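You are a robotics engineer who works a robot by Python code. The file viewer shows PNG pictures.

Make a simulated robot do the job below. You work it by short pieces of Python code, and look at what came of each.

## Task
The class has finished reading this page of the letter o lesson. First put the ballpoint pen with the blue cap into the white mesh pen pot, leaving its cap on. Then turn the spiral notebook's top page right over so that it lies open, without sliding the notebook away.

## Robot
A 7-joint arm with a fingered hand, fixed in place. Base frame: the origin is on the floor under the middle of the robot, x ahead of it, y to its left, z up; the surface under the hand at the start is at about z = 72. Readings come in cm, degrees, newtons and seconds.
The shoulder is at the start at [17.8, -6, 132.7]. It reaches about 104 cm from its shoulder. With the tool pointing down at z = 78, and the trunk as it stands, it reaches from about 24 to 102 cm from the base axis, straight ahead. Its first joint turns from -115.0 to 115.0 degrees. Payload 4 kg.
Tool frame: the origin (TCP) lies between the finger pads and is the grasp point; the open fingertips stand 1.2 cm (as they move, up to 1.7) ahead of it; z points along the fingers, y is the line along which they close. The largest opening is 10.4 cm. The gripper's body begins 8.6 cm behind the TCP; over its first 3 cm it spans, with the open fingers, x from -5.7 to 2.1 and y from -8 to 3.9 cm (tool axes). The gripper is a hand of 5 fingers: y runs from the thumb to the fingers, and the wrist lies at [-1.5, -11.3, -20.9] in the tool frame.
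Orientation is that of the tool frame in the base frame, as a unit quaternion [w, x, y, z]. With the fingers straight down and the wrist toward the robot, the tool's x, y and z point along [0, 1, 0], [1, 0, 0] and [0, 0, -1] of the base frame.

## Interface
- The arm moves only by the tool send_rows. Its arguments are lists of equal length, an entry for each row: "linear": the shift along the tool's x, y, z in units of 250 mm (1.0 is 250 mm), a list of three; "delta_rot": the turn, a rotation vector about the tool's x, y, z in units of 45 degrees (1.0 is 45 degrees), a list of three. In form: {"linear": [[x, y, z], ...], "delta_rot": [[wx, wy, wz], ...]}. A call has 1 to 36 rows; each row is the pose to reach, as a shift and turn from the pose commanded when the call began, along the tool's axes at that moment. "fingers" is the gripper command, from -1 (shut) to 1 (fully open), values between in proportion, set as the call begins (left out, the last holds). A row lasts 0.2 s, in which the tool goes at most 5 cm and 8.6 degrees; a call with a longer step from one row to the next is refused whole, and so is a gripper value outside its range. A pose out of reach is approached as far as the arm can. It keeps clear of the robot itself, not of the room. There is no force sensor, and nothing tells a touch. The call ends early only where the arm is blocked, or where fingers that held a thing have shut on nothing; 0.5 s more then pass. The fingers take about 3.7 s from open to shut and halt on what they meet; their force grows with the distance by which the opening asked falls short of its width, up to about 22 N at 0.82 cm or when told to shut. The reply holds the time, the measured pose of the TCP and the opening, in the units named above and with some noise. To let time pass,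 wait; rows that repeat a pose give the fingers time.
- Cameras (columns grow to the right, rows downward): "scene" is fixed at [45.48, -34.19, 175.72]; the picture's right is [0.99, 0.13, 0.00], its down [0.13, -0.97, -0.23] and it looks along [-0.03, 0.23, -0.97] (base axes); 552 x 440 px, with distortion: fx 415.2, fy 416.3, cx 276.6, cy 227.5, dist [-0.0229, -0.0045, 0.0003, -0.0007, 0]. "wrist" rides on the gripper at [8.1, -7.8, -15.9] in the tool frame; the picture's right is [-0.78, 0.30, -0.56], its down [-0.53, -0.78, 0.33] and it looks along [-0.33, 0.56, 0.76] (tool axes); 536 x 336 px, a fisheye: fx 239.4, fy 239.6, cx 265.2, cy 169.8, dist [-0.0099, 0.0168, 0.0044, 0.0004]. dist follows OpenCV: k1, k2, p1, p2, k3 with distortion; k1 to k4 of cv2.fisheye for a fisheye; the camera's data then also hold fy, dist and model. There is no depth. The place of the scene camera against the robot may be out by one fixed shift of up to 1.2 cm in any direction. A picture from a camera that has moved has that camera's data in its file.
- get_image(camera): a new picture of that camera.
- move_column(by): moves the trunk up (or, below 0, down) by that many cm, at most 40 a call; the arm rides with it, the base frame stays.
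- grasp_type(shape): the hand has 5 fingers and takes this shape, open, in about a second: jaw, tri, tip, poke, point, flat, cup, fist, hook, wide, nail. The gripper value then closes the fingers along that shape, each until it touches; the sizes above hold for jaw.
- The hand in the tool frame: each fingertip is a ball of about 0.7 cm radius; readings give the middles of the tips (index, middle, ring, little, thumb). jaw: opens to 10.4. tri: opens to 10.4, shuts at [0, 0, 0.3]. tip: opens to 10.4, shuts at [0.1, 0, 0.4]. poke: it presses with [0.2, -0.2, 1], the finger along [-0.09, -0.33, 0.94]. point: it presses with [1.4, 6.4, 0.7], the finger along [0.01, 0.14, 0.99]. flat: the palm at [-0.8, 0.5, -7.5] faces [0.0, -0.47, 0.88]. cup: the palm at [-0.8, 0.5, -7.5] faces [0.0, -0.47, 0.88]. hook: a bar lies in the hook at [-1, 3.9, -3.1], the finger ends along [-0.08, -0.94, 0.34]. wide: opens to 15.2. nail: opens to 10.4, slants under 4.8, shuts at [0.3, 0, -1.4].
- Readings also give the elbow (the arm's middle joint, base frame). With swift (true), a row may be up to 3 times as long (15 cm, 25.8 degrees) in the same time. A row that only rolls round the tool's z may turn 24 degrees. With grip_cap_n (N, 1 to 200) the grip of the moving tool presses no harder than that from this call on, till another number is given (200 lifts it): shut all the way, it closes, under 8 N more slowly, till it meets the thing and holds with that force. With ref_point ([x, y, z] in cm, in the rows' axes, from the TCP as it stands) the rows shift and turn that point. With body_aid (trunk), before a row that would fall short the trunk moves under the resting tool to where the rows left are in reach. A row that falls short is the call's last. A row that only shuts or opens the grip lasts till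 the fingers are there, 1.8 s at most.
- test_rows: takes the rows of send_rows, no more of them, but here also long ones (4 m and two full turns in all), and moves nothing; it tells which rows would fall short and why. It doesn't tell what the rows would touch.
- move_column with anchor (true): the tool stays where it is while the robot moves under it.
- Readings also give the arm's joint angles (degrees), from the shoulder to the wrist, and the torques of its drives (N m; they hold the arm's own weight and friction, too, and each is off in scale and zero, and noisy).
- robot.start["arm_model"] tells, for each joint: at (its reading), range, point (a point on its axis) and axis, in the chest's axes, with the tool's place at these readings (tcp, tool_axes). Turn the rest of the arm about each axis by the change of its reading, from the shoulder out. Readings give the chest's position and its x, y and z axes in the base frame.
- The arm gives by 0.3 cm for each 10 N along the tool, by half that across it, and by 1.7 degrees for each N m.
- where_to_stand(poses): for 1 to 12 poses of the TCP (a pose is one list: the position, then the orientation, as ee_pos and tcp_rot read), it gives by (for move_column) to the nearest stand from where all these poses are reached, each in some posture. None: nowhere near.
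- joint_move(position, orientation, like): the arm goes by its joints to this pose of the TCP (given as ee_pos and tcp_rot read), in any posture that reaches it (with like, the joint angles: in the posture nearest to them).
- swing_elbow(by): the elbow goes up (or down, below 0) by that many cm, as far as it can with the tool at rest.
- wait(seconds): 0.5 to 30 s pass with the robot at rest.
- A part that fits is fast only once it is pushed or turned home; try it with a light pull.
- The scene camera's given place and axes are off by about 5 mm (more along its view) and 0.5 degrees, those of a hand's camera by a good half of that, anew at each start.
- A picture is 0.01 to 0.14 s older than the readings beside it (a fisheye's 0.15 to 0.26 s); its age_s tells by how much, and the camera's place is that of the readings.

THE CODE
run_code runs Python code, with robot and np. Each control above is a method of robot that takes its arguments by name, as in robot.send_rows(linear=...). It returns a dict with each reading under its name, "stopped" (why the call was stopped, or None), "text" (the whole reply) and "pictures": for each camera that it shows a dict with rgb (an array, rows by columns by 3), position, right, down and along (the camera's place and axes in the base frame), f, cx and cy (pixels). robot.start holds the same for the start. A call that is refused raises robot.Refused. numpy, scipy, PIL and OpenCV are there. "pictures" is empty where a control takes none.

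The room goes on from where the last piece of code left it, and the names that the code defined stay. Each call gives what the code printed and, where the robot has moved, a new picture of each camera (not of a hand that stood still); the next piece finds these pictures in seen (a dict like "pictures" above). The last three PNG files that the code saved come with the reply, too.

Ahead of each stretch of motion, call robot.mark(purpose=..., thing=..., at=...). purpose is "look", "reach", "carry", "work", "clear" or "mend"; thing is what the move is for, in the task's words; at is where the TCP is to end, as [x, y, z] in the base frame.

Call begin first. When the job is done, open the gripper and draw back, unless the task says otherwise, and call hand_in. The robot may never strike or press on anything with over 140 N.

Request:
begin()

```text
The code runs in /workdir/runs/start0.
time: 0.0
ee_pos: [72.31, -14.42, 106.14]
tcp_rot: [0.0, 0.707, 0.707, 0.001]
finger_gap: 10.39
shape: jaw
fingertips: [[0.61, 5.77, 0.28], [-1.07, 5.83, 0.45], [-2.8, 5.89, -0.01], [-4.32, 5.68, -1.95], [-0.05, -5.91, 0.22]]
joint angles: [10.2, 40.2, -3.0, 124.6, -23.8, -23.0, 13.2]
joint torques: [-0.95, -22.71, -1.08, -4.49, 0.02, -0.62, -0.02]
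elbow: [47.74, -11.68, 162.47]
trunk travel left (down, up): [-86.2, 4.8]
chest position: [17.98, -0.05, 132.65]
chest axes: [[1.0, -0.0002, -0.0008], [0.0002, 1.0, 0.0004], [0.0008, -0.0004, 1.0]]
at 0 s; pictures: scene, wrist
```

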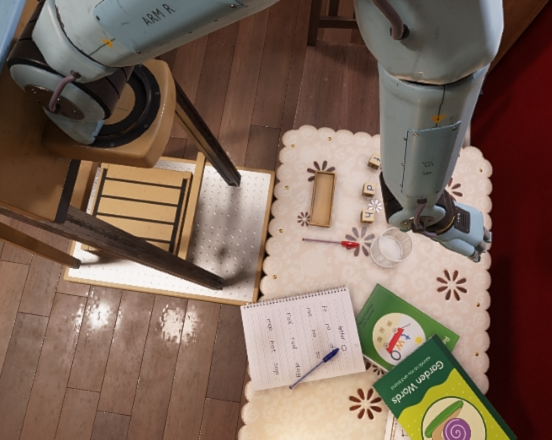

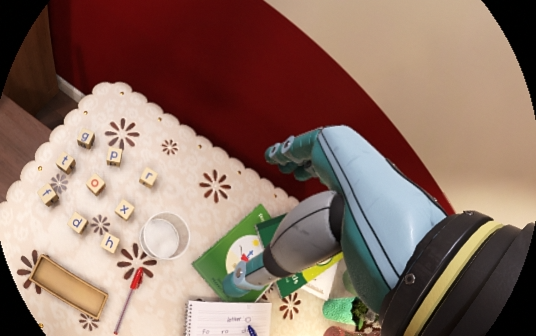

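```python
import cv2, json
from PIL import Image
print(robot.start.keys())
for k,v in robot.start.items():
    if k not in('pictures','text'): print(k,v)
P=robot.start['pictures']
for c in P:
    print(c,{k:v for k,v in P[c].items() if k!='rgb'})
def crop(p,box,s,name):
    im=Image.fromarray(p['rgb']).crop(box)
    im=im.resize((im.width*s,im.height*s),Image.LANCZOS); im.save(name)
crop(P['scene'],(225,260,405,420),6,'a.png')
crop(P['scene'],(270,110,510,330),4,'b.png')
crop(P['wrist'],(0,60,400,336),3,'c.png')
```

```text
dict_keys(['stopped', 'text', 'time', 'ee_pos', 'tcp_rot', 'finger_gap', 'shape', 'fingertips', 'joint angles', 'joint torques', 'elbow', 'trunk travel left (down, up)', 'chest position', 'chest axes', 'pictures', 'arm_model'])
stopped None
time 0.0
ee_pos [72.31, -14.42, 106.14]
tcp_rot [0.0, 0.707, 0.707, 0.001]
finger_gap 10.39
shape jaw
fingertips [[0.61, 5.77, 0.28], [-1.07, 5.83, 0.45], [-2.8, 5.89, -0.01], [-4.32, 5.68, -1.95], [-0.05, -5.91, 0.22]]
joint angles [10.2, 40.2, -3.0, 124.6, -23.8, -23.0, 13.2]
joint torques [-0.95, -22.71, -1.08, -4.49, 0.02, -0.62, -0.02]
elbow [47.74, -11.68, 162.47]
trunk travel left (down, up) [-86.2, 4.8]
chest position [17.98, -0.05, 132.65]
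chest axes [[1.0, -0.0002, -0.0008], [0.0002, 1.0, 0.0004], [0.0008, -0.0004, 1.0]]
arm_model {'at': [10.24, 40.24, -3.05, 124.55, -23.83, -23.04, 13.21], 'range': [[-112.0, 112.0], [-18.0, 155.0], [-147.0, 147.0], [2.0, 147.0], [-164.0, 164.0], [-115.0, 115.0], [-172.0, 172.0]], 'point': [[-0.1, -5.95, -9.95], [-0.11, -5.95, 0.05], [7.97, -7.4, 9.77], [29.78, -11.55, 29.86], [36.58, -13.44, 19.32], [42.98, -15.74, -5.33], [47.19, -15.74, -10.91]], 'axis': [[0.0008, -0.0004, -1.0], [0.1777, 0.9841, -0.0002], [0.635, -0.1145, 0.7639], [0.2174, 0.9755, -0.0345], [0.2503, -0.0899, -0.964], [-0.1822, 0.9735, -0.1381], [0.6025, -0.0005, -0.7981]], 'slides': [False, False, False, False, False, False, False], 'tcp': [54.34, -14.25, -26.24], 'tool_axes': [[0.0002, 1.0, -0.0004], [1.0, -0.0002, 0.0008], [0.0008, -0.0004, -1.0]]}
scene {'position': array([ 45.48, -34.19, 175.72]), 'right': array([0.9915, 0.1304, 0.    ]), 'down': array([ 0.1269, -0.9653, -0.2282]), 'along': array([-0.0298,  0.2262, -0.9736]), 'f': 415.2, 'cx': 276.6, 'cy': 227.5, 'fy': 416.3, 'dist': array([-0.0229, -0.0045,  0.0003, -0.0007,  0.    ]), 'model': 'radial', 'age_s': 0.051}
wrist {'position': array([ 64.54,  -6.21, 122.13]), 'right': array([ 0.2962, -0.7759,  0.557 ]), 'down': array([-0.7769, -0.5349, -0.3321]), 'along': array([ 0.5556, -0.3344, -0.7613]), 'f': 239.4, 'cx': 265.2, 'cy': 169.8, 'fy': 239.6, 'dist': array([-0.0099,  0.0168,  0.0044,  0.0004]), 'model': 'fisheye', 'age_s': 0.174}
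at 0 s; pictures: a.png, b.png, c.png
```

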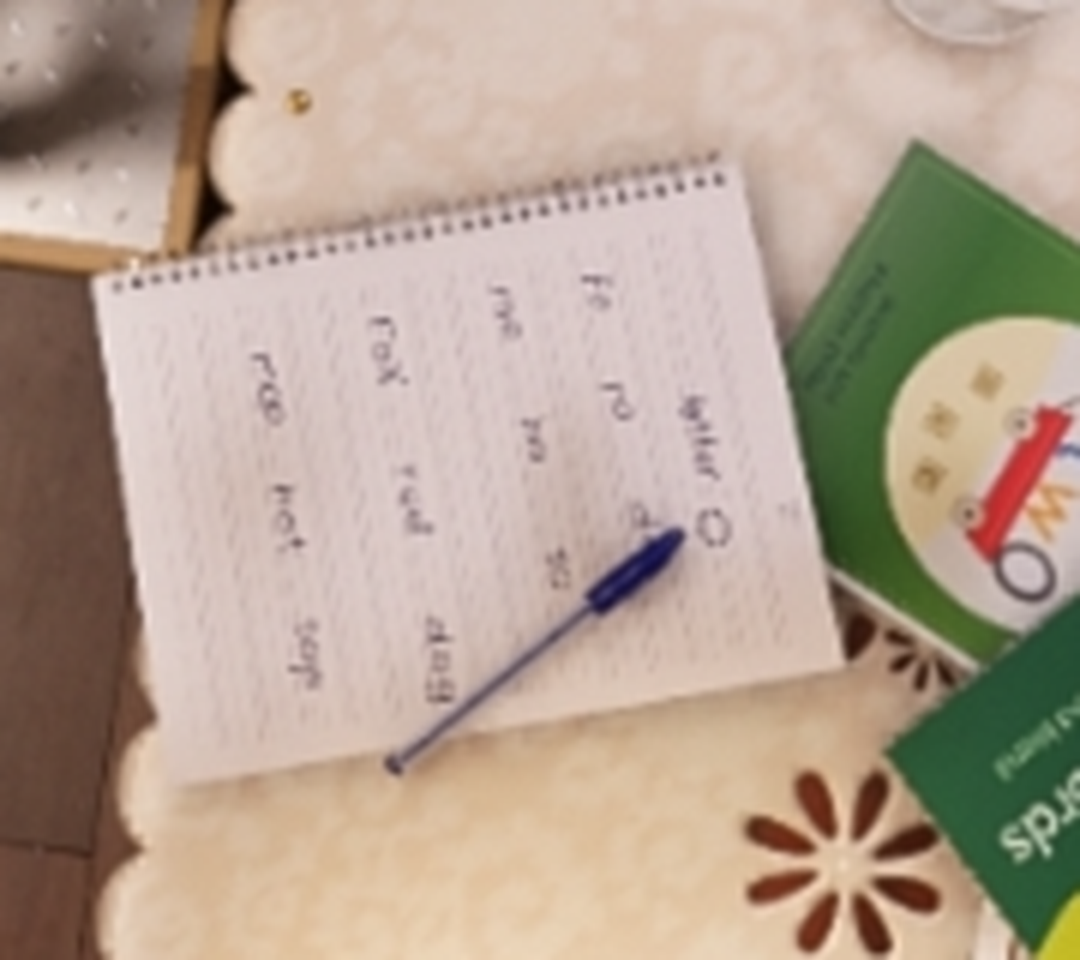

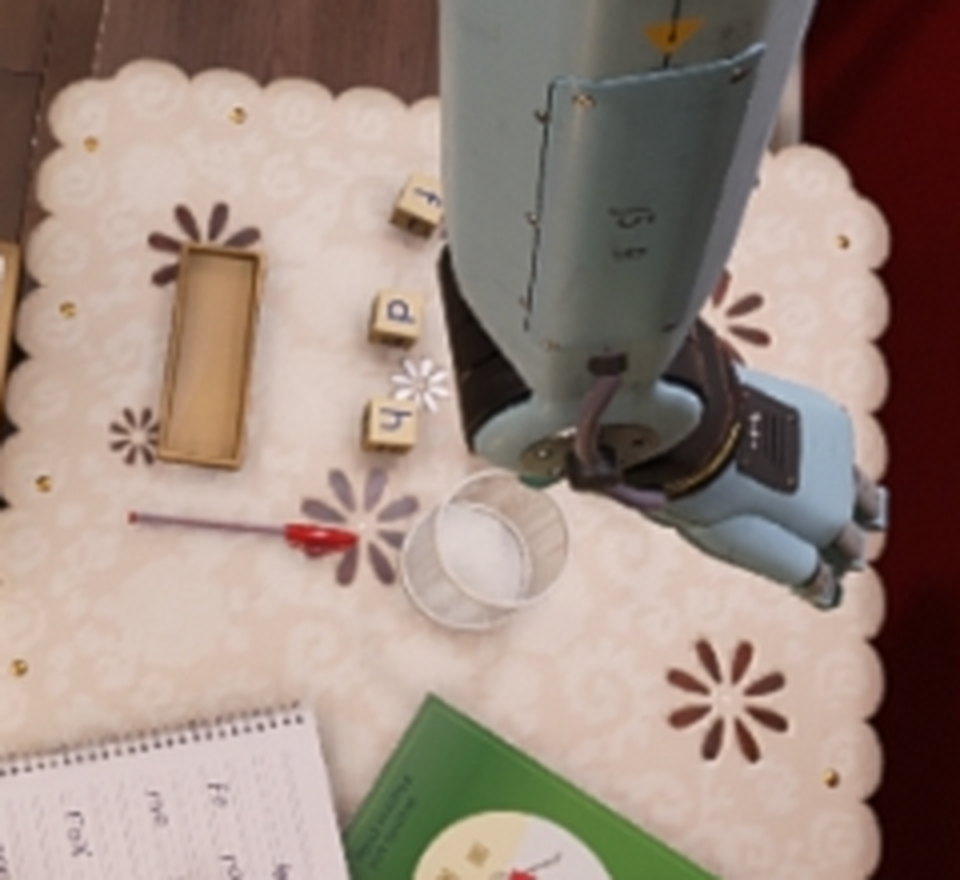

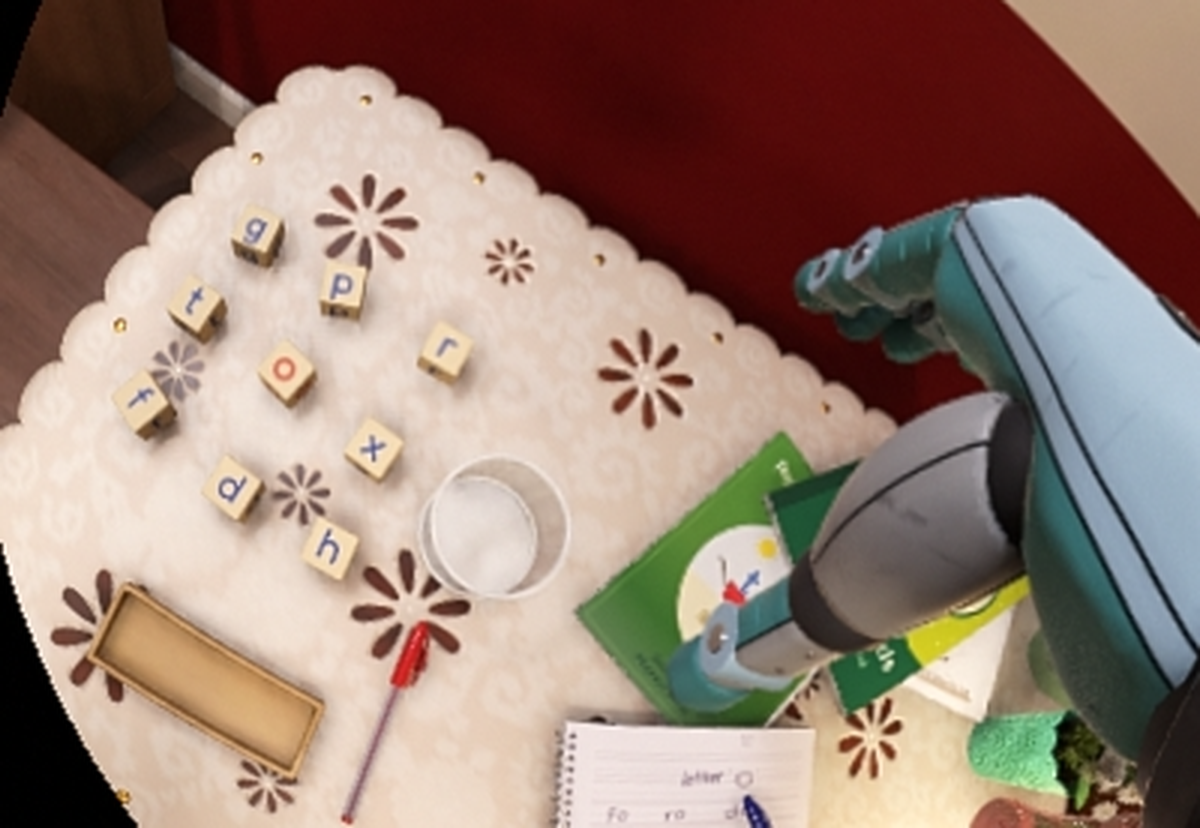

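```python
from scipy.spatial.transform import Rotation as Rot, Slerp
np.set_printoptions(precision=2,suppress=True,linewidth=160)
def K(p): return np.array([[p['f'],0,p['cx']],[0,p['fy'],p['cy']],[0,0,1.]])
def Rc(p): return np.array([p['right'],p['down'],p['along']]).T
def ray(p,uv):
    uv=np.array(uv,float).reshape(1,1,2)
    if p['model']=='fisheye': n=cv2.fisheye.undistortPoints(uv,K(p),np.array(p['dist'],float))[0,0]
    else: n=cv2.undistortPoints(uv,K(p),np.array(p['dist'],float))[0,0]
    d=Rc(p)@np.array([n[0],n[1],1]); return np.array(p['position'],float),d/np.linalg.norm(d)
def onz(p,uv,z):
    o,d=ray(p,uv); return o+d*(z-o[2])/d[2]
def proj(p,X):
    X=np.array(X,float).reshape(-1,3); c=(X-p['position'])@Rc(p)
    if p['model']=='fisheye': return cv2.fisheye.projectPoints(c.reshape(-1,1,3),np.zeros(3),np.zeros(3),K(p),np.array(p['dist'],float))[0].reshape(-1,2)
    return cv2.projectPoints(c,np.zeros(3),np.zeros(3),K(p),np.array(p['dist'],float))[0].reshape(-1,2)
def tri(*obs):
    A=np.zeros((3,3));b=np.zeros(3);rs=[]
    for p,uv in obs:
        o,d=ray(p,uv);M=np.eye(3)-np.outer(d,d);A+=M;b+=M@o;rs.append((o,M))
    X=np.linalg.solve(A,b); return X,[round(float(np.linalg.norm(M@(X-o))),2) for o,M in rs]
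def un(box,s,x,y): return (box[0]+(x+.5)/s-.5,box[1]+(y+.5)/s-.5)
S0=P['scene'];W0=P['wrist']
a=lambda x,y:un((225,260),6,x,y); b=lambda x,y:un((270,110),4,x,y); c=lambda x,y:un((0,60),3,x,y)
for n,s,w in [('flower',b(727,700),c(645,379)),('stud',b(831,777),c(717,338)),('flower2',b(362,526),c(410,608)),('flower3',b(420,383),c(301,493)),('stud2',b(843,241),c(365,100)),('stud3',b(43,483),c(123,797)),('redend',b(132,517),c(347,820)),('redcap',b(357,540),c(424,624)),('potrim',b(502,538),c(499,526)),('potbase',b(466,566),c(477,535)),('nbcorner1',a(738,158),c(567,722)),('nbcorner2',a(845,665),c(815,729)),('bluecap',a(683,532),c(748,797)),('o',a(713,528),c(744,778)),('green',b(431,695),c(577,611)),('flower4',a(843,862),c(870,738))]:
    print(n,tri((S0,s),(W0,w)))
for n,uv in dict(c1=a(738,158),c2=a(845,665),c3=a(172,785),c4=a(92,278),cap=a(683,532),end=a(393,766)).items(): print(n,onz(S0,uv,73))
for uv in [a(100,900),a(120,790),a(140,660),a(212,160),a(228,40)]: print(onz(S0,uv,72))
```

```text
flower (array([ 89.45, -18.28,  69.14]), [0.73, 0.73])
stud (array([ 95.91, -22.3 ,  70.18]), [0.85, 0.85])
flower2 (array([64.96, -9.83, 67.02]), [0.22, 0.22])
flower3 (array([68.38,  1.3 , 64.89]), [0.1, 0.1])
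stud2 (array([93.16, 12.17, 75.17]), [0.9, 0.9])
stud3 (array([42.24, -2.58, 63.45]), [6.12, 6.12])
redend (array([ 49.34, -11.64,  69.62]), [0.03, 0.03])
redcap (array([ 64.42, -11.12,  68.51]), [0.19, 0.19])
potrim (array([ 71.78, -11.8 ,  77.52]), [0.41, 0.41])
potbase (array([ 72.  , -11.82,  68.03]), [0.38, 0.38])
nbcorner1 (array([ 62.23, -22.63,  71.33]), [0.4, 0.4])
nbcorner2 (array([ 68.3 , -42.  ,  72.42]), [0.54, 0.54])
bluecap (array([ 61.32, -37.81,  72.63]), [0.48, 0.48])
o (array([ 62.67, -37.53,  71.64]), [0.49, 0.49])
green (array([ 70.14, -20.74,  69.41]), [0.48, 0.48])
flower4 (array([ 69.28, -49.59,  70.43]), [0.51, 0.51])
c1 [ 61.6  -22.66  73.  ]
c2 [ 67.64 -41.85  73.  ]
c3 [ 42.02 -49.66  73.  ]
c4 [ 36.03 -30.88  73.  ]
cap [ 60.81 -37.65  73.  ]
end [ 50.46 -47.85  73.  ]
[ 39.81 -54.37  72.  ]
[ 39.99 -50.26  72.  ]
[ 40.06 -45.34  72.  ]
[ 40.15 -25.46  72.  ]
[ 40.12 -20.43  72.  ]
at 0 s; pictures: none, as the robot has not moved
```

```python
pairs=[('flower',b(727,700),c(645,379)),('stud',b(831,777),c(717,338)),('stud',b(831,777),c(826,408)),('flower2',b(362,526),c(410,608)),('flower3',b(420,383),c(301,493)),('stud2',b(843,241),c(365,100)),('stud2',b(843,241),c(479,178)),('stud3',b(43,483),c(123,797)),('stud3',b(68,309),c(123,797)),('redend',b(132,517),c(347,820)),('redcap',b(357,540),c(424,624)),('potbase',b(466,566),c(477,535)),('nbcorner1',a(738,158),c(567,722)),('nbcorner2',a(845,665),c(815,729)),('o',a(713,528),c(744,778)),('green',b(431,695),c(577,611)),('flower4',a(843,862),c(870,738))]
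for n,s,w in pairs: print(n,onz(S0,s,72),onz(W0,w,72),onz(S0,s,72)-onz(W0,w,72))
def snap(cam,n=6):
    ps=[robot.get_image(camera=cam)['pictures'][cam] for i in range(n)]
    p=dict(ps[-1]); p['rgb']=np.mean([q['rgb'].astype(float) for q in ps],0).round().astype(np.uint8)
    for k in('position','right','down','along'): p[k]=np.mean([q[k] for q in ps],0)
    return p
S0=snap('scene',8);W0=snap('wrist',8)
crop(S0,(0,0,552,440),2,'a.png');crop(W0,(0,0,536,336),3,'b.png');crop(S0,(230,320,340,410),10,'c.png')
```

```text
flower [ 87.52 -18.89  72.  ] [ 88.87 -17.56  72.  ] [-1.35 -1.33  0.  ]
stud [ 94.16 -22.81  72.  ] [ 95.73 -21.59  72.  ] [-1.57 -1.22  0.  ]
stud [ 94.16 -22.81  72.  ] [ 95.84 -33.68  72.  ] [-1.68 10.87  0.  ]
flower2 [ 63.88 -10.84  72.  ] [65.09 -9.6  72.  ] [-1.21 -1.24  0.  ]
flower3 [66.84 -0.91 72.  ] [67.98  0.32 72.  ] [-1.14 -1.23  0.  ]
stud2 [94.25 12.65 72.  ] [95.6  14.41 72.  ] [-1.36 -1.76  0.  ]
stud2 [94.25 12.65 72.  ] [95.7   2.39 72.  ] [-1.45 10.27  0.  ]
stud3 [ 43.36 -10.71  72.  ] [44.23  2.12 72.  ] [ -0.87 -12.84   0.  ]
stud3 [43.49  1.09 72.  ] [44.23  2.12 72.  ] [-0.74 -1.03  0.  ]
redend [ 49.27 -12.17  72.  ] [ 50.   -11.38  72.  ] [-0.73 -0.8   0.  ]
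redcap [ 63.65 -11.79  72.  ] [ 64.58 -10.89  72.  ] [-0.94 -0.9   0.  ]
potbase [ 70.66 -12.55  72.  ] [ 71.8  -11.52  72.  ] [-1.13 -1.03  0.  ]
nbcorner1 [ 61.75 -22.54  72.  ] [ 62.62 -22.59  72.  ] [-0.87  0.04  0.  ]
nbcorner2 [ 67.85 -41.92  72.  ] [ 68.86 -42.49  72.  ] [-1.01  0.57  0.  ]
o [ 62.14 -37.37  72.  ] [ 63.14 -37.5   72.  ] [-1.    0.13  0.  ]
green [ 69.08 -20.96  72.  ] [ 70.31 -20.17  72.  ] [-1.23 -0.79  0.  ]
flower4 [ 68.41 -49.26  72.  ] [ 69.62 -48.45  72.  ] [-1.21 -0.81  0.  ]
at 0 s; pictures: a.png, b.png, c.png
```

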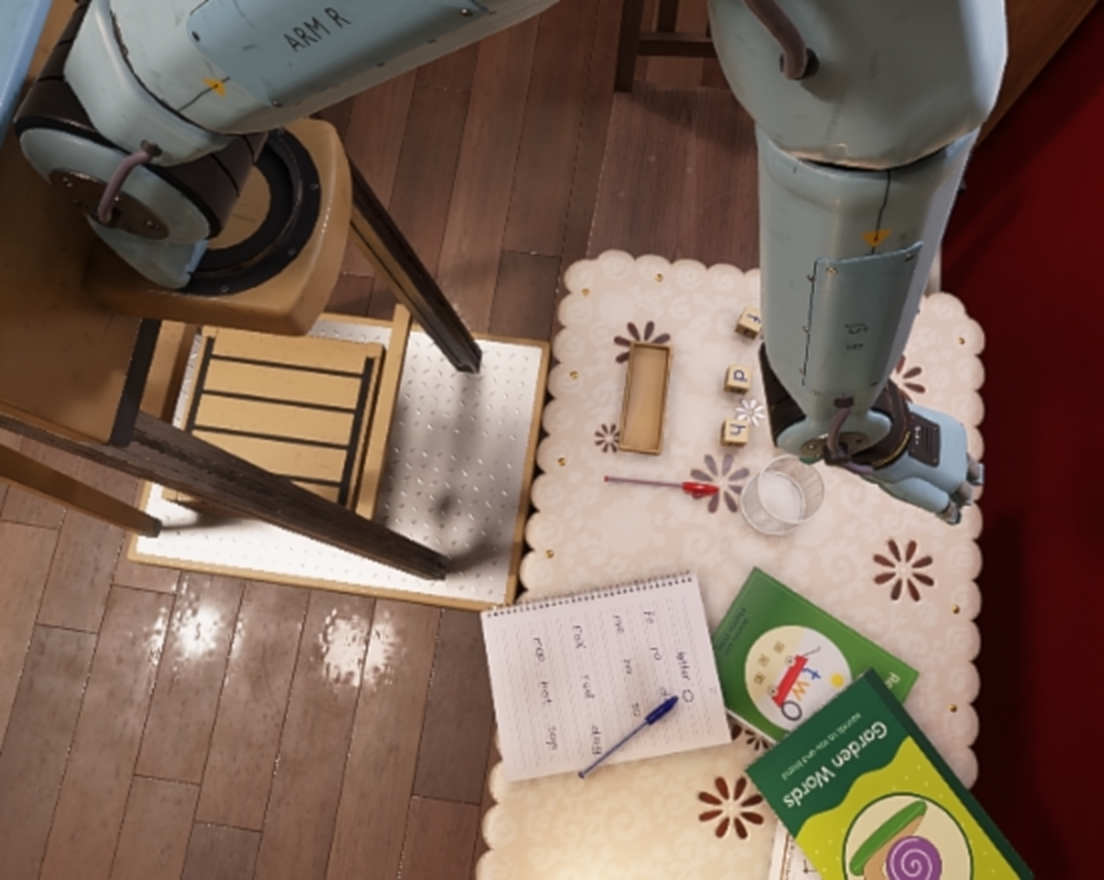

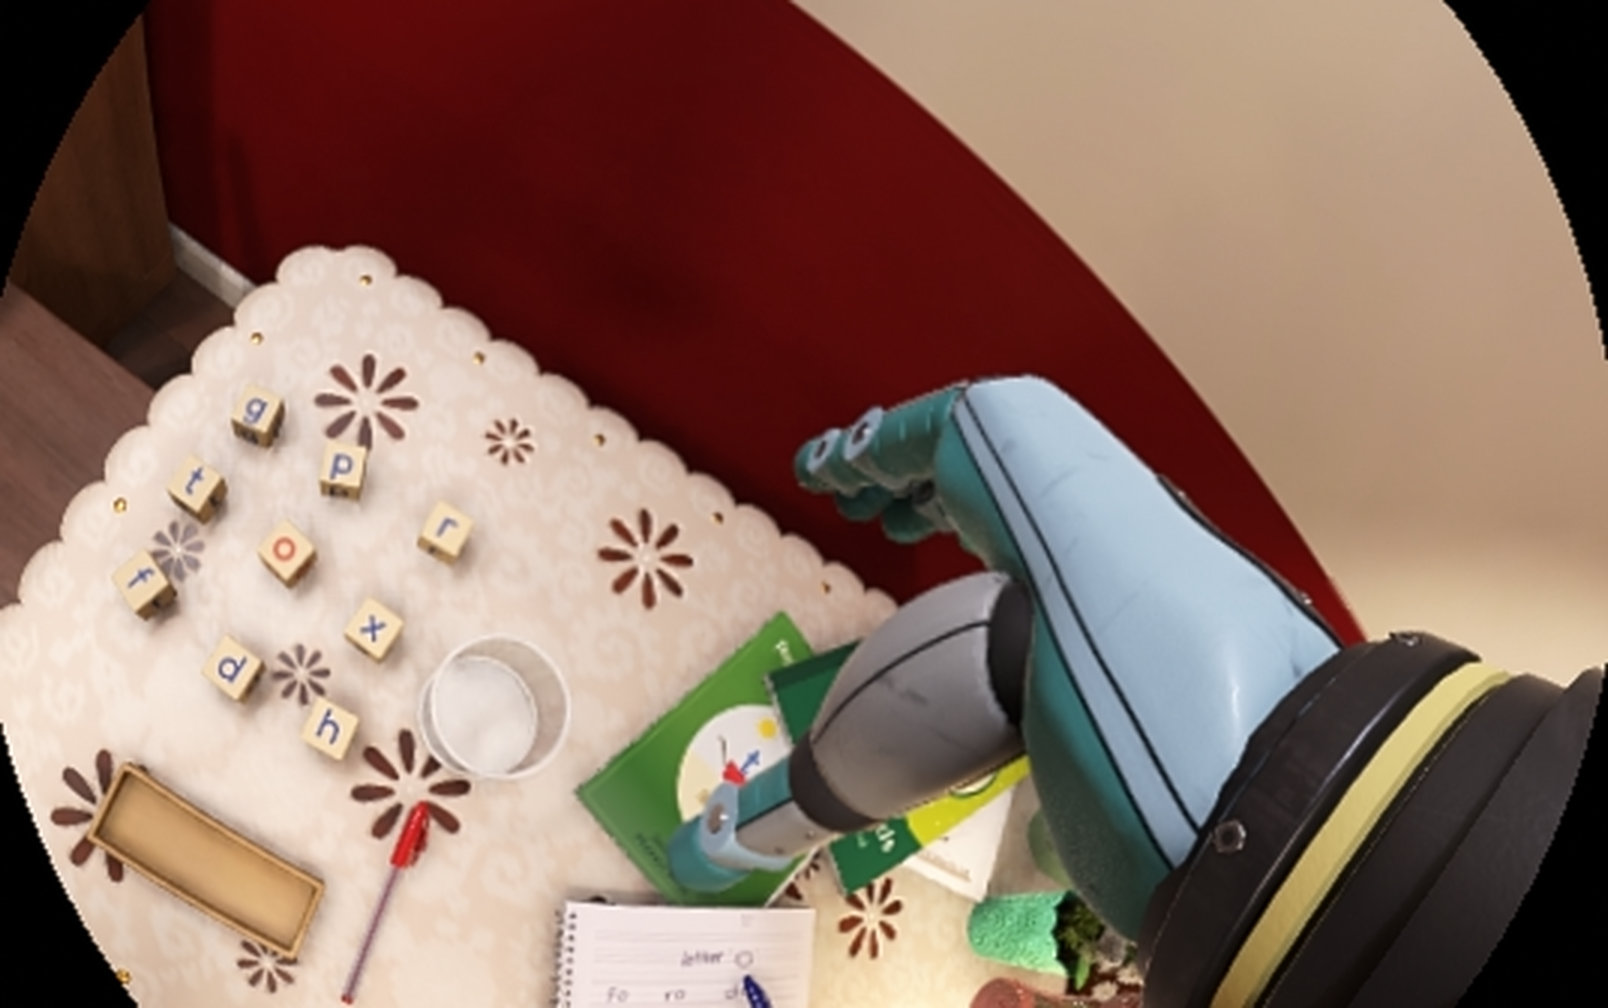

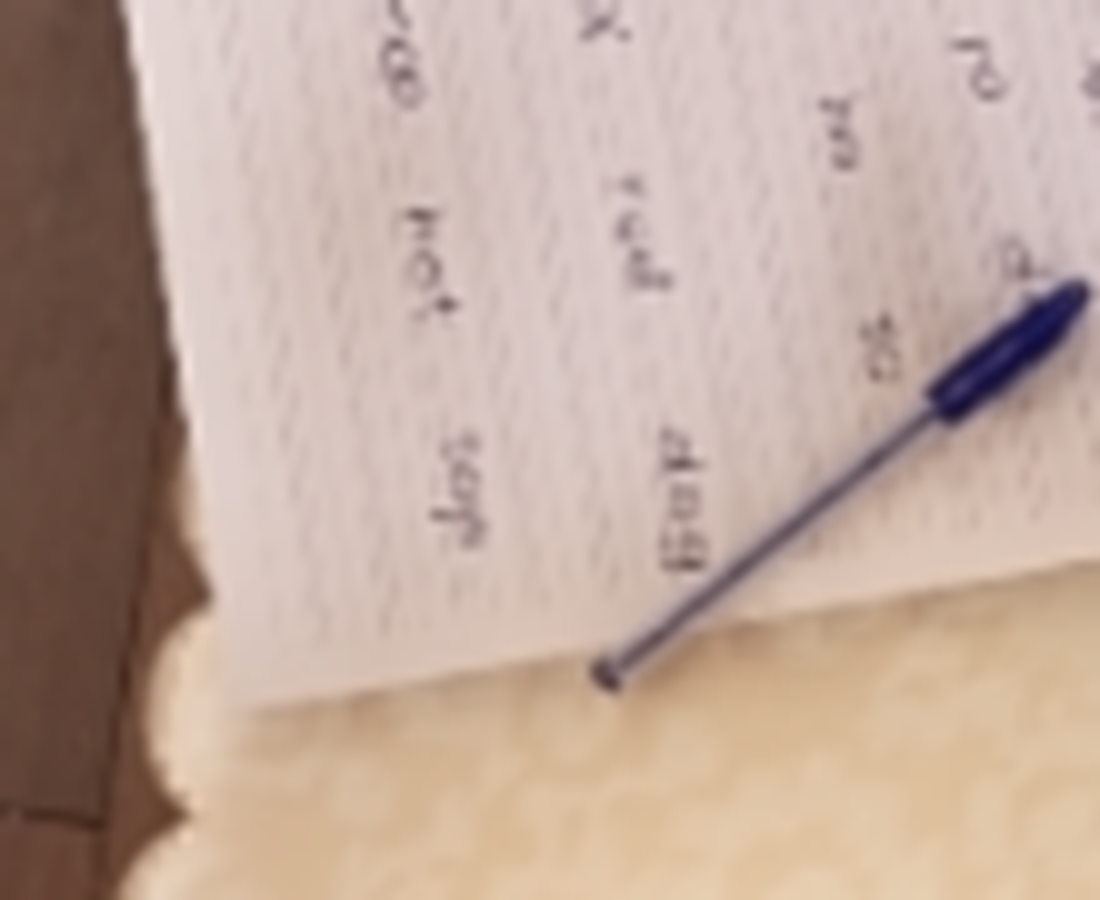

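```python
def q2R(q): return Rot.from_quat([q[1],q[2],q[3],q[0]]).as_matrix()
def R2q(R): q=Rot.from_matrix(R).as_quat(); return [q[3],q[0],q[1],q[2]]
cmd=[np.array([72.31,-14.42,106.14]),np.array([[0,1,0],[1,0,0],[0,0,-1.]])]
def Rax(ax,deg): ax=np.array(ax,float); return Rot.from_rotvec(ax/np.linalg.norm(ax)*np.radians(deg)).as_matrix()
def Rdown(xdeg):
    x=np.array([np.cos(np.radians(xdeg)),np.sin(np.radians(xdeg)),0]);z=np.array([0,0,-1.]);return np.array([x,np.cross(z,x),z]).T
def rows_of(poses,frm=None):
    p0,R0=frm or cmd
    return dict(linear=[(R0.T@(np.array(p)-p0)/25).tolist() for p,R in poses],delta_rot=[(np.degrees(Rot.from_matrix(R0.T@R).as_rotvec())/45).tolist() for p,R in poses])
def path(wps,v=3.5,w=7,frm=None,ease=True):
    from scipy.interpolate import PchipInterpolator
    W=[frm or cmd]+list(wps); ps=np.array([np.array(p,float) for p,R in W]); Rs=Rot.from_matrix([R for p,R in W])
    d=[max(np.linalg.norm(ps[i+1]-ps[i])/v,np.degrees((Rs[i].inv()*Rs[i+1]).magnitude())/w,1e-3) for i in range(len(W)-1)]
    T=np.r_[0,np.cumsum(d)]; f=PchipInterpolator(T,ps); sl=Slerp(T,Rs)
    n=max(1,int(np.ceil(T[-1]+(1.5 if ease else 0))))
    wt=np.ones(n)
    if ease and n>=4: wt[0]=wt[-1]=.45; wt[1]=wt[-2]=.8
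    ts=np.minimum(np.cumsum(wt)/wt.sum()*T[-1],T[-1])
    return [(f(t),sl(t).as_matrix()) for t in ts]
def show(r):
    for k in('stopped','time','ee_pos','tcp_rot','finger_gap','fingertips','joint angles','joint torques','elbow'): print(' ',k,r.get(k))
def send(poses,quiet=False,**kw):
    global cmd,last
    for i in range(0,len(poses),36):
        ch=poses[i:i+36]; r=robot.send_rows(**rows_of(ch),**kw); last=r
        cmd=[np.array(ch[-1][0],float),ch[-1][1]]
        if r['stopped']: print('STOPPED',r['text']); break
    e=np.array(r['ee_pos'])-cmd[0]; er=np.degrees(Rot.from_matrix(q2R(r['tcp_rot'])@cmd[1].T).as_rotvec())
    if not quiet: show(r)
    print('  err',e,er); return r
def test(poses): 
    r=robot.test_rows(**rows_of(poses)); print(r['text']); return r
def tips(r): return np.array(r['ee_pos'])+np.array(r['fingertips'])@q2R(r['tcp_rot']).T
def fg(gap,mx=10.4): return float(np.clip(2*gap/mx-1,-1,1))
Rp=Rdown(44.6)
pp=path([([57.6,-40.9,88],Rp)])
test(pp+[([57.6,-40.9,73],Rp)])
robot.mark(purpose='reach',thing='ballpoint pen with the blue cap',at=[57.6,-40.9,73.5])
r=robot.grasp_type(shape='nail'); show(r)
r=send(pp,fingers=fg(2.6))
S1=snap('scene');W1=snap('wrist')
crop(W1,(0,0,536,336),3,'a.png')
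```

```text
every row is in reach
fingertips at the last pose, as now bent (base frame): [[62.0, -44.5, 72.9], [60.9, -45.7, 72.8], [59.7, -46.9, 73.2], [58.5, -47.9, 75.1], [53.4, -36.6, 73.0]]
  stopped None
  time 0.9
  ee_pos [72.42, -14.33, 106.32]
  tcp_rot [-0.001, 0.707, 0.707, 0.0]
  finger_gap 10.31
  fingertips [[0.12, 5.76, 0.27], [-0.94, -0.26, -4.34], [-2.51, -0.68, -5.19], [-3.7, -0.78, -5.58], [-0.05, -5.91, 0.22]]
  joint angles [10.2, 40.2, -3.0, 124.6, -23.8, -23.0, 13.2]
  joint torques [-0.65, -22.48, -1.48, -4.56, -0.02, -0.55, 0.01]
  elbow [47.74, -11.68, 162.47]
  stopped None
  time 4.6
  ee_pos [57.5, -40.75, 88.17]
  tcp_rot [-0.003, 0.925, 0.381, -0.002]
  finger_gap 2.59
  fingertips [[0.28, 1.94, -1.36], [-0.88, -0.37, -4.73], [-2.48, -0.65, -5.48], [-3.6, -0.84, -6.16], [0.22, -2.07, -1.5]]
  joint angles [28.9, 66.3, -14.1, 119.5, -6.3, -41.5, 20.7]
  joint torques [-1.16, -25.49, -3.63, -1.1, 0.19, -0.61, -0.05]
  elbow [52.61, -26.41, 146.18]
  err [-0.1   0.15  0.17] [0.23 0.34 0.17]
at 5 s; pictures: scene, wrist, a.png
```

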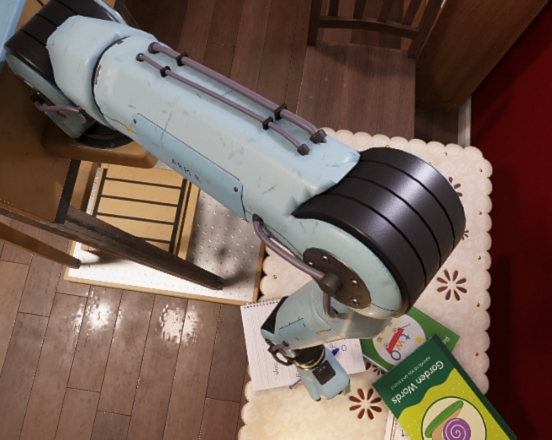

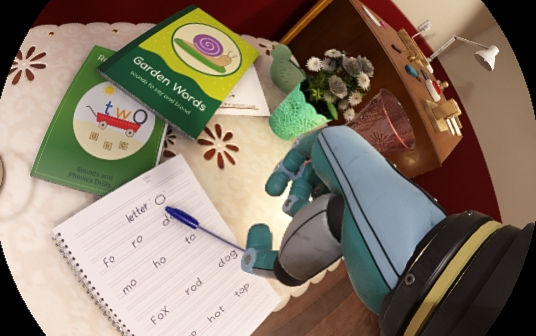

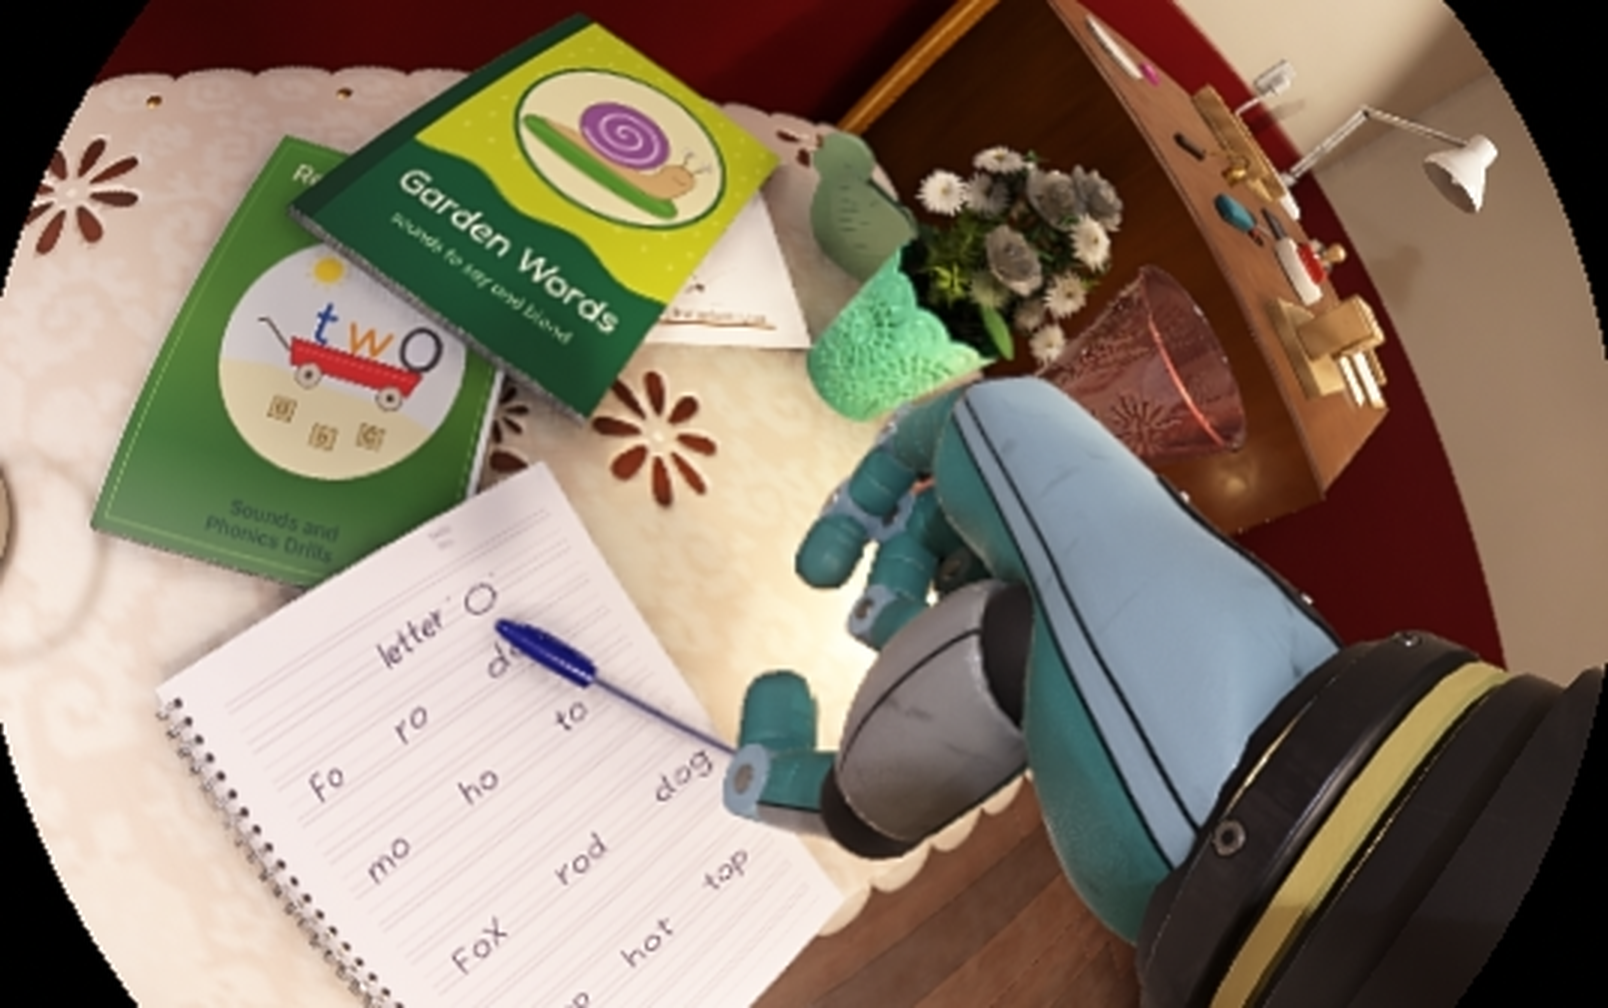

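```python
d=lambda x,y:un((0,0),3,x,y)
obs={'flower':[(S0,b(727,700)),(W0,c(645,379)),(W1,d(74,196))],
'stud':[(S0,b(831,777)),(W0,c(717,338)),(W1,d(154,101))],
'studb':[(S0,un((0,0),2,951,708)),(W0,c(826,408)),(W1,d(345,93))],
'flower4':[(S0,a(843,862)),(W0,c(870,738)),(W1,d(657,436))],
'c1':[(S0,a(738,158)),(W0,c(567,722)),(W1,d(157,688))],
'c2':[(S0,a(845,665)),(W0,c(815,729)),(W1,d(541,461))],
'o':[(S0,a(713,528)),(W0,c(744,778)),(W1,d(480,598))],
'cap':[(S0,a(683,532)),(W0,c(748,797)),(W1,d(497,624))],
'green':[(S0,b(431,695)),(W0,c(577,611)),(W1,d(91,524))],
'green2':[(S0,un((0,0),2,918,673)),(W0,c(782,432)),(W1,d(286,135))],
}
for n,o in obs.items(): print(n,tri(*o[1:]))
print(proj(W1,tips(r))*3+1)
crop(W1,(140,140,300,320),6,'a.png');crop(W0,(170,280,310,336),9,'b.png');crop(W1,(40,200,200,336),7,'c.png')
```

```text
flower (array([ 89.02, -17.64,  71.76]), [0.04, 0.04])
stud (array([ 95.65, -21.57,  72.19]), [0.04, 0.04])
studb (array([ 95.72, -33.57,  72.21]), [0.01, 0.01])
flower4 (array([ 69.63, -48.09,  72.56]), [0.11, 0.11])
c1 (array([ 62.67, -22.02,  73.7 ]), [0.01, 0.01])
c2 (array([ 68.65, -40.78,  74.34]), [0.01, 0.01])
o (array([ 63.2 , -36.48,  73.65]), [0.02, 0.02])
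cap (array([ 61.85, -36.69,  74.66]), [0.04, 0.04])
green (array([ 70.12, -19.88,  72.88]), [0.1, 0.1])
green2 (array([ 90.84, -29.87,  73.15]), [0.1, 0.1])
[[ 827.21  563.06]
 [ 927.13  631.03]
 [ 996.    666.51]
 [1047.71  688.71]
 [ 786.21  698.26]]
at 5 s; pictures: a.png, b.png, c.png
```

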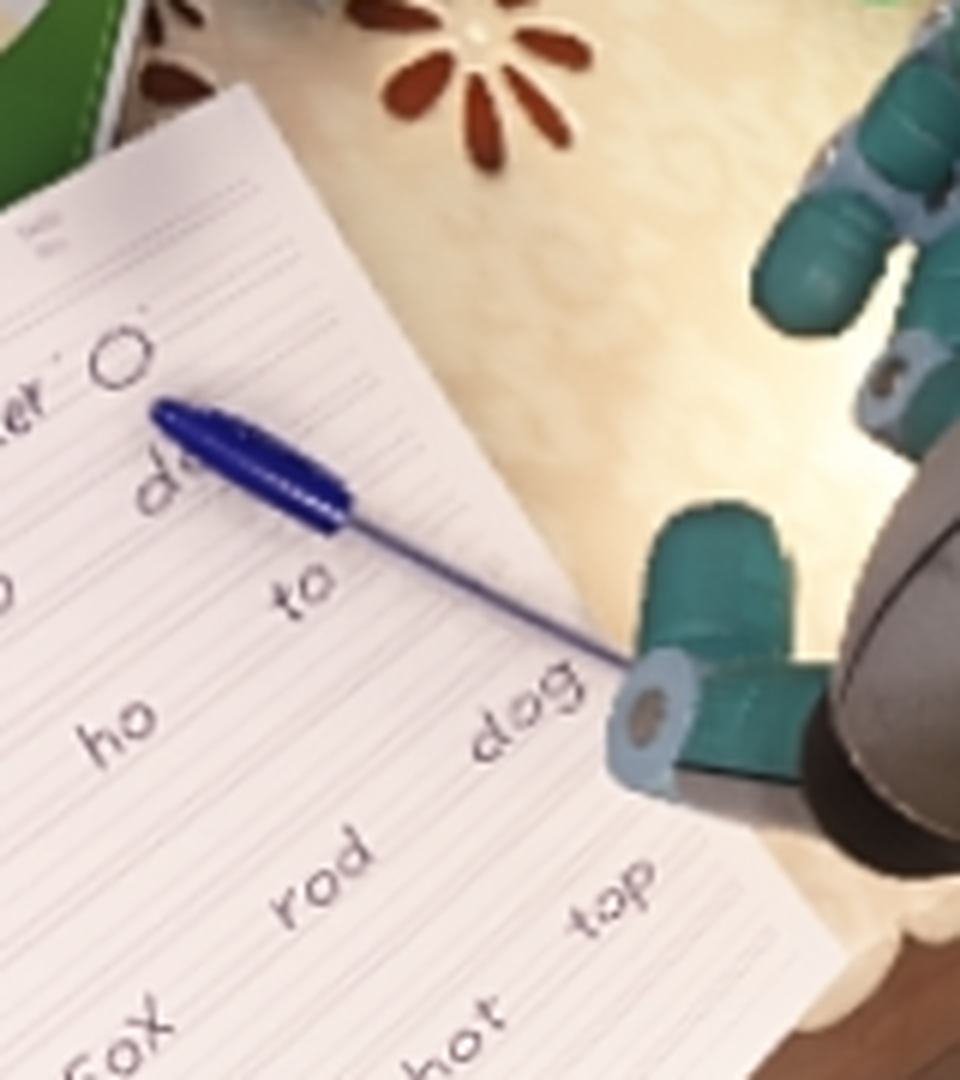

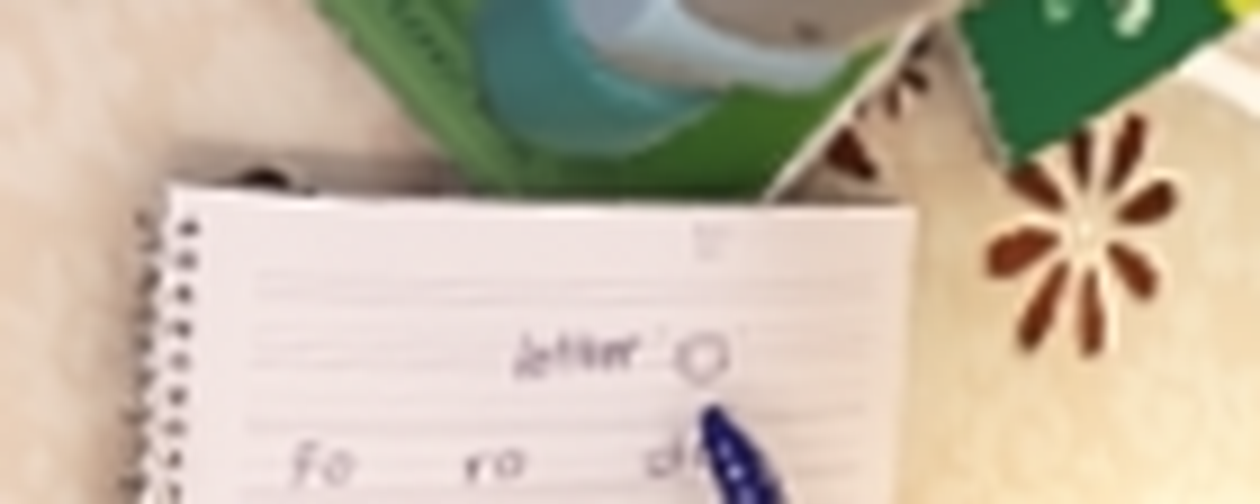

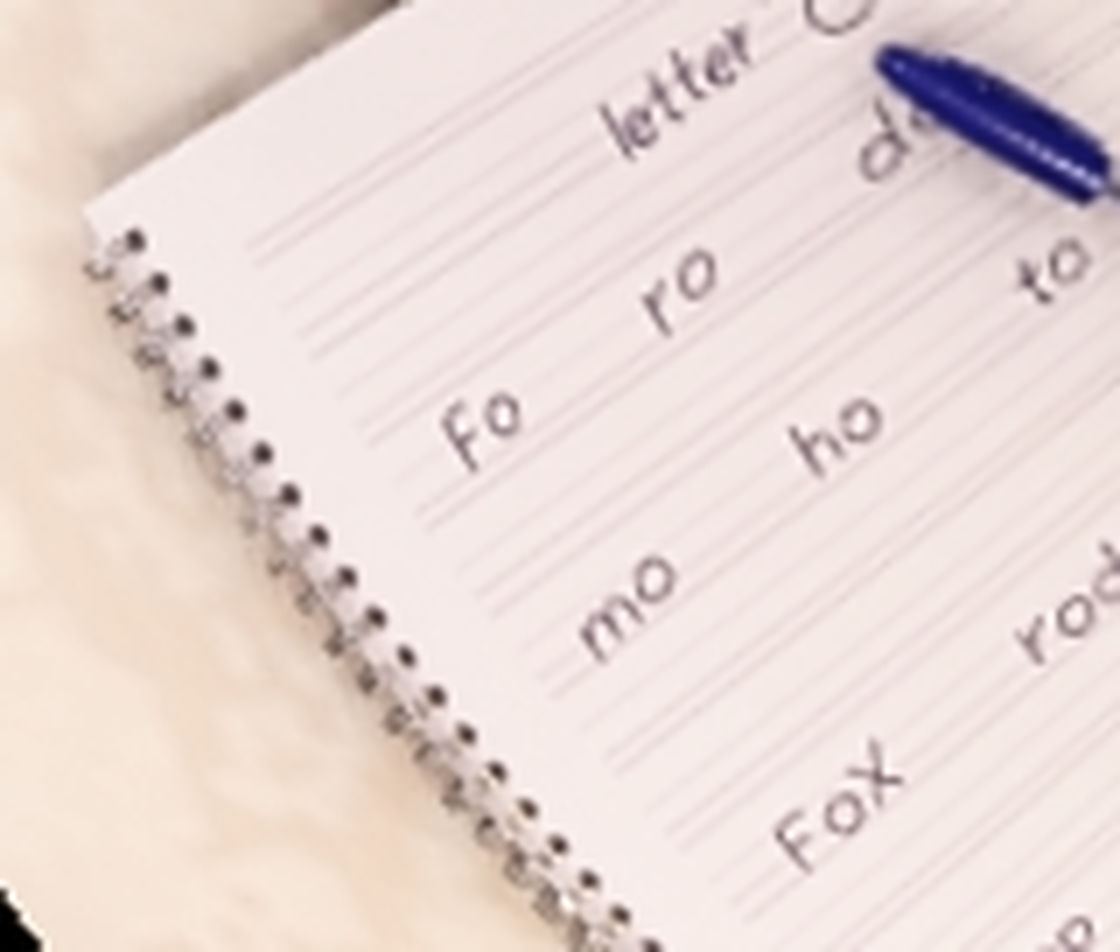

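```python
from scipy.optimize import least_squares
e=lambda x,y:un((140,140),6,x,y); f_=lambda x,y:un((170,280),9,x,y); g=lambda x,y:un((40,200),7,x,y); h=lambda x,y:un((230,320),10,x,y)
obs['c1']=[(S0,a(738,158)),(W0,f_(168,184)),(W1,g(83,208))]
obs['c2']=[(S0,a(845,665)),(W0,f_(917,207)),(W1,e(245,82))]
obs['o']=[(S0,a(713,528)),(W0,f_(702,357)),(W1,e(121,356))]
obs['cap']=[(S0,h(1083,288)),(W0,f_(712,412)),(W1,e(160,410))]
obs['capbase']=[(S0,h(938,407)),(W1,e(345,517))]
obs['c3']=[(S0,h(236,713)),(W1,e(848,970))]
obs['fox']=[(S0,a(386,349)),(W1,g(829,806))]
obs['ro']=[(S0,a(622,410)),(W1,g(697,268))]
obs['top']=[(S0,h(462,487)),(W1,e(615,898))]
obs['flower2']=[(S0,b(362,526)),(W0,c(410,608))]
obs['flower3']=[(S0,b(420,383)),(W0,c(301,493))]
obs['stud2']=[(S0,b(843,241)),(W0,c(365,100))]
obs['stud3']=[(S0,b(68,309)),(W0,c(123,797))]
obs['redend']=[(S0,b(132,517)),(W0,c(347,820))]
ontable=['flower','stud','studb','flower4','flower2','flower3','stud2','stud3']; onpage=['c1','o','fox','ro','top']
def corr(p,x):
    q=dict(p); t,w=(x[0:3],x[3:6]) if p['model']!='fisheye' else (x[6:9],x[9:12])
    R=Rc(p); q['position']=p['position']+R@t; R=R@Rot.from_rotvec(np.radians(w)).as_matrix()
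    q['right'],q['down'],q['along']=R.T; return q
def BA():
    global cal,PT
    names=list(obs); x0=np.r_[np.zeros(12),72,73.6,np.concatenate([onz(*obs[n][-1],73) for n in names])]
    def res(x):
        r=list(x[:12]/np.r_[[.8]*3,[.5]*3,[.25]*3,[.3]*3])
        for i,n in enumerate(names):
            X=x[14+3*i:17+3*i]
            for p,uv in obs[n]: r+=list((proj(corr(p,x),X)[0]-uv)/.5)
            if n in ontable: r.append((X[2]-x[12]-(.2 if 'stud' in n else 0))/.1)
            if n in onpage: r.append((X[2]-x[13])/.08)
        return np.array(r)
    s=least_squares(res,x0); cal=s.x[:12]; sd=np.sqrt(np.diag(np.linalg.inv(s.jac.T@s.jac)))
    print('cal',cal,'z',s.x[12:14],sd[12:14],'rms',np.sqrt(np.mean(s.fun**2)))
    PT={n:s.x[14+3*i:17+3*i] for i,n in enumerate(names)}
    for i,n in enumerate(names): print(n,PT[n],sd[14+3*i:17+3*i])
BA()
C=lambda p:corr(p,cal)
print('end',onz(C(S0),h(606,676),74.0),'ink',onz(C(W1),e(625,664),74.0),onz(C(W1),e(355,520),74.1))
print('pot',tri((C(S0),b(502,538)),(C(W0),c(499,526))),tri((C(S0),b(466,566)),(C(W0),c(477,535))),onz(C(W0),c(477,535),72.3),onz(C(S0),b(466,566),72.3))
for z in (80,81,82,83): print(z,onz(C(S0),b(502,538),z),onz(C(W0),c(499,526),z),np.linalg.norm(onz(C(W0),c(428,526),z)-onz(C(W0),c(571,526),z)),np.linalg.norm(onz(C(S0),b(434,538),z)-onz(C(S0),b(571,538),z)))
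```

```text
cal [ 0.32 -0.38 -0.41  0.19  0.38 -0.44  0.03  0.05  0.06 -0.11  0.02  0.03] z [71.98 73.57] [0.36 0.36] rms 0.5094695645357776
flower [ 88.83 -17.76  71.93] [0.34 0.24 0.36]
stud [ 95.53 -21.68  72.18] [0.38 0.27 0.36]
studb [ 95.48 -33.68  72.2 ] [0.4  0.3  0.36]
flower4 [ 69.7  -48.48  72.03] [0.27 0.3  0.36]
c1 [ 62.6  -21.95  73.58] [0.19 0.16 0.36]
c2 [ 68.58 -40.91  74.26] [0.26 0.27 0.42]
o [ 63.1  -36.54  73.59] [0.21 0.22 0.37]
cap [ 61.69 -36.85  74.42] [0.21 0.23 0.45]
green [ 70.   -19.97  72.86] [0.24 0.18 0.38]
green2 [ 90.8  -30.05  73.06] [0.37 0.28 0.39]
capbase [ 58.43 -39.89  75.06] [0.2  0.25 0.55]
c3 [ 43.01 -48.89  73.22] [0.2  0.26 0.4 ]
fox [ 49.39 -31.31  73.55] [0.15 0.17 0.37]
ro [ 59.05 -32.49  73.57] [0.19 0.19 0.37]
top [ 47.88 -43.33  73.55] [0.17 0.24 0.36]
flower2 [65.02 -9.72 71.97] [0.22 0.16 0.37]
flower3 [67.92  0.23 71.98] [0.24 0.17 0.37]
stud2 [95.45 14.14 72.18] [0.39 0.29 0.37]
stud3 [44.32  2.02 72.19] [0.18 0.12 0.37]
redend [ 50.2  -11.38  72.78] [0.17 0.13 0.53]
end [ 51.61 -46.96  74.  ] ink [ 53.11 -45.6   74.  ] [ 58.32 -40.43  74.1 ]
pot (array([ 71.47, -11.52,  81.3 ]), [0.01, 0.01]) (array([ 71.67, -11.57,  72.52]), [0.02, 0.02]) [ 71.69 -11.59  72.3 ] [ 71.74 -11.53  72.3 ]
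80 [ 71.82 -11.21  80.  ] [ 71.7  -11.69  80.  ] 8.666070658186802 8.1787298416538
81 [ 71.55 -11.45  81.  ] [ 71.53 -11.56  81.  ] 8.460137782922898 8.093721594711342
82 [ 71.28 -11.69  82.  ] [ 71.36 -11.43  82.  ] 8.254204907659 8.008713347768868
83 [ 71.   -11.92  83.  ] [ 71.19 -11.31  83.  ] 8.048272032395086 7.9237051008264086
at 5 s; pictures: none, as the robot has not moved
```

```python
gp=np.array([57.6,-41.15,0]); tcp=gp-0.27*Rp[:,0]-np.array([-.05,.1,0])
r=send(path([([tcp[0],tcp[1],75.6],Rp)],v=2.5),fingers=fg(2.0))
S2=snap('scene');W2=snap('wrist')
print(tips(r))
crop(W2,(0,0,536,336),3,'a.png');crop(W2,(160,110,340,270),6,'b.png')
for n in ['flower4','c1','c2','o','cap','capbase','c3','ro','top','green','green2']: print(n,proj(C(W2),PT[n])*3+1)
```

```text
stopped None
  time 6.6
  ee_pos [57.32, -41.23, 75.87]
  tcp_rot [-0.003, 0.925, 0.381, -0.001]
  finger_gap 2.04
  fingertips [[0.23, 1.71, -1.33], [-0.88, -0.37, -4.73], [-2.43, -0.67, -5.6], [-3.6, -0.84, -6.16], [0.24, -1.88, -1.62]]
  joint angles [29.7, 83.3, -13.2, 105.8, -3.4, -44.6, 21.2]
  joint torques [-0.07, -25.49, -3.77, -0.71, 0.18, -0.61, -0.05]
  elbow [54.38, -27.96, 133.82]
  err [-0.14  0.21  0.27] [0.27 0.24 0.17]
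[[ 58.69 -42.29  77.19]
 [ 56.45 -41.61  80.6 ]
 [ 55.15 -42.49  81.47]
 [ 54.2  -43.2   82.03]
 [ 56.17 -39.73  77.5 ]]
flower4 [[770.93 312.55]]
c1 [[ 10.34 630.61]]
c2 [[633.95 309.35]]
o [[540.45 499.03]]
cap [[573.55 536.25]]
capbase [[720.35 620.6 ]]
c3 [[1027.63  927.89]]
ro [[438.6  682.13]]
top [[899.02 900.61]]
green [[-46.82 376.24]]
green2 [[296.58 -60.78]]
at 7 s; pictures: scene, wrist, a.png, b.png
```

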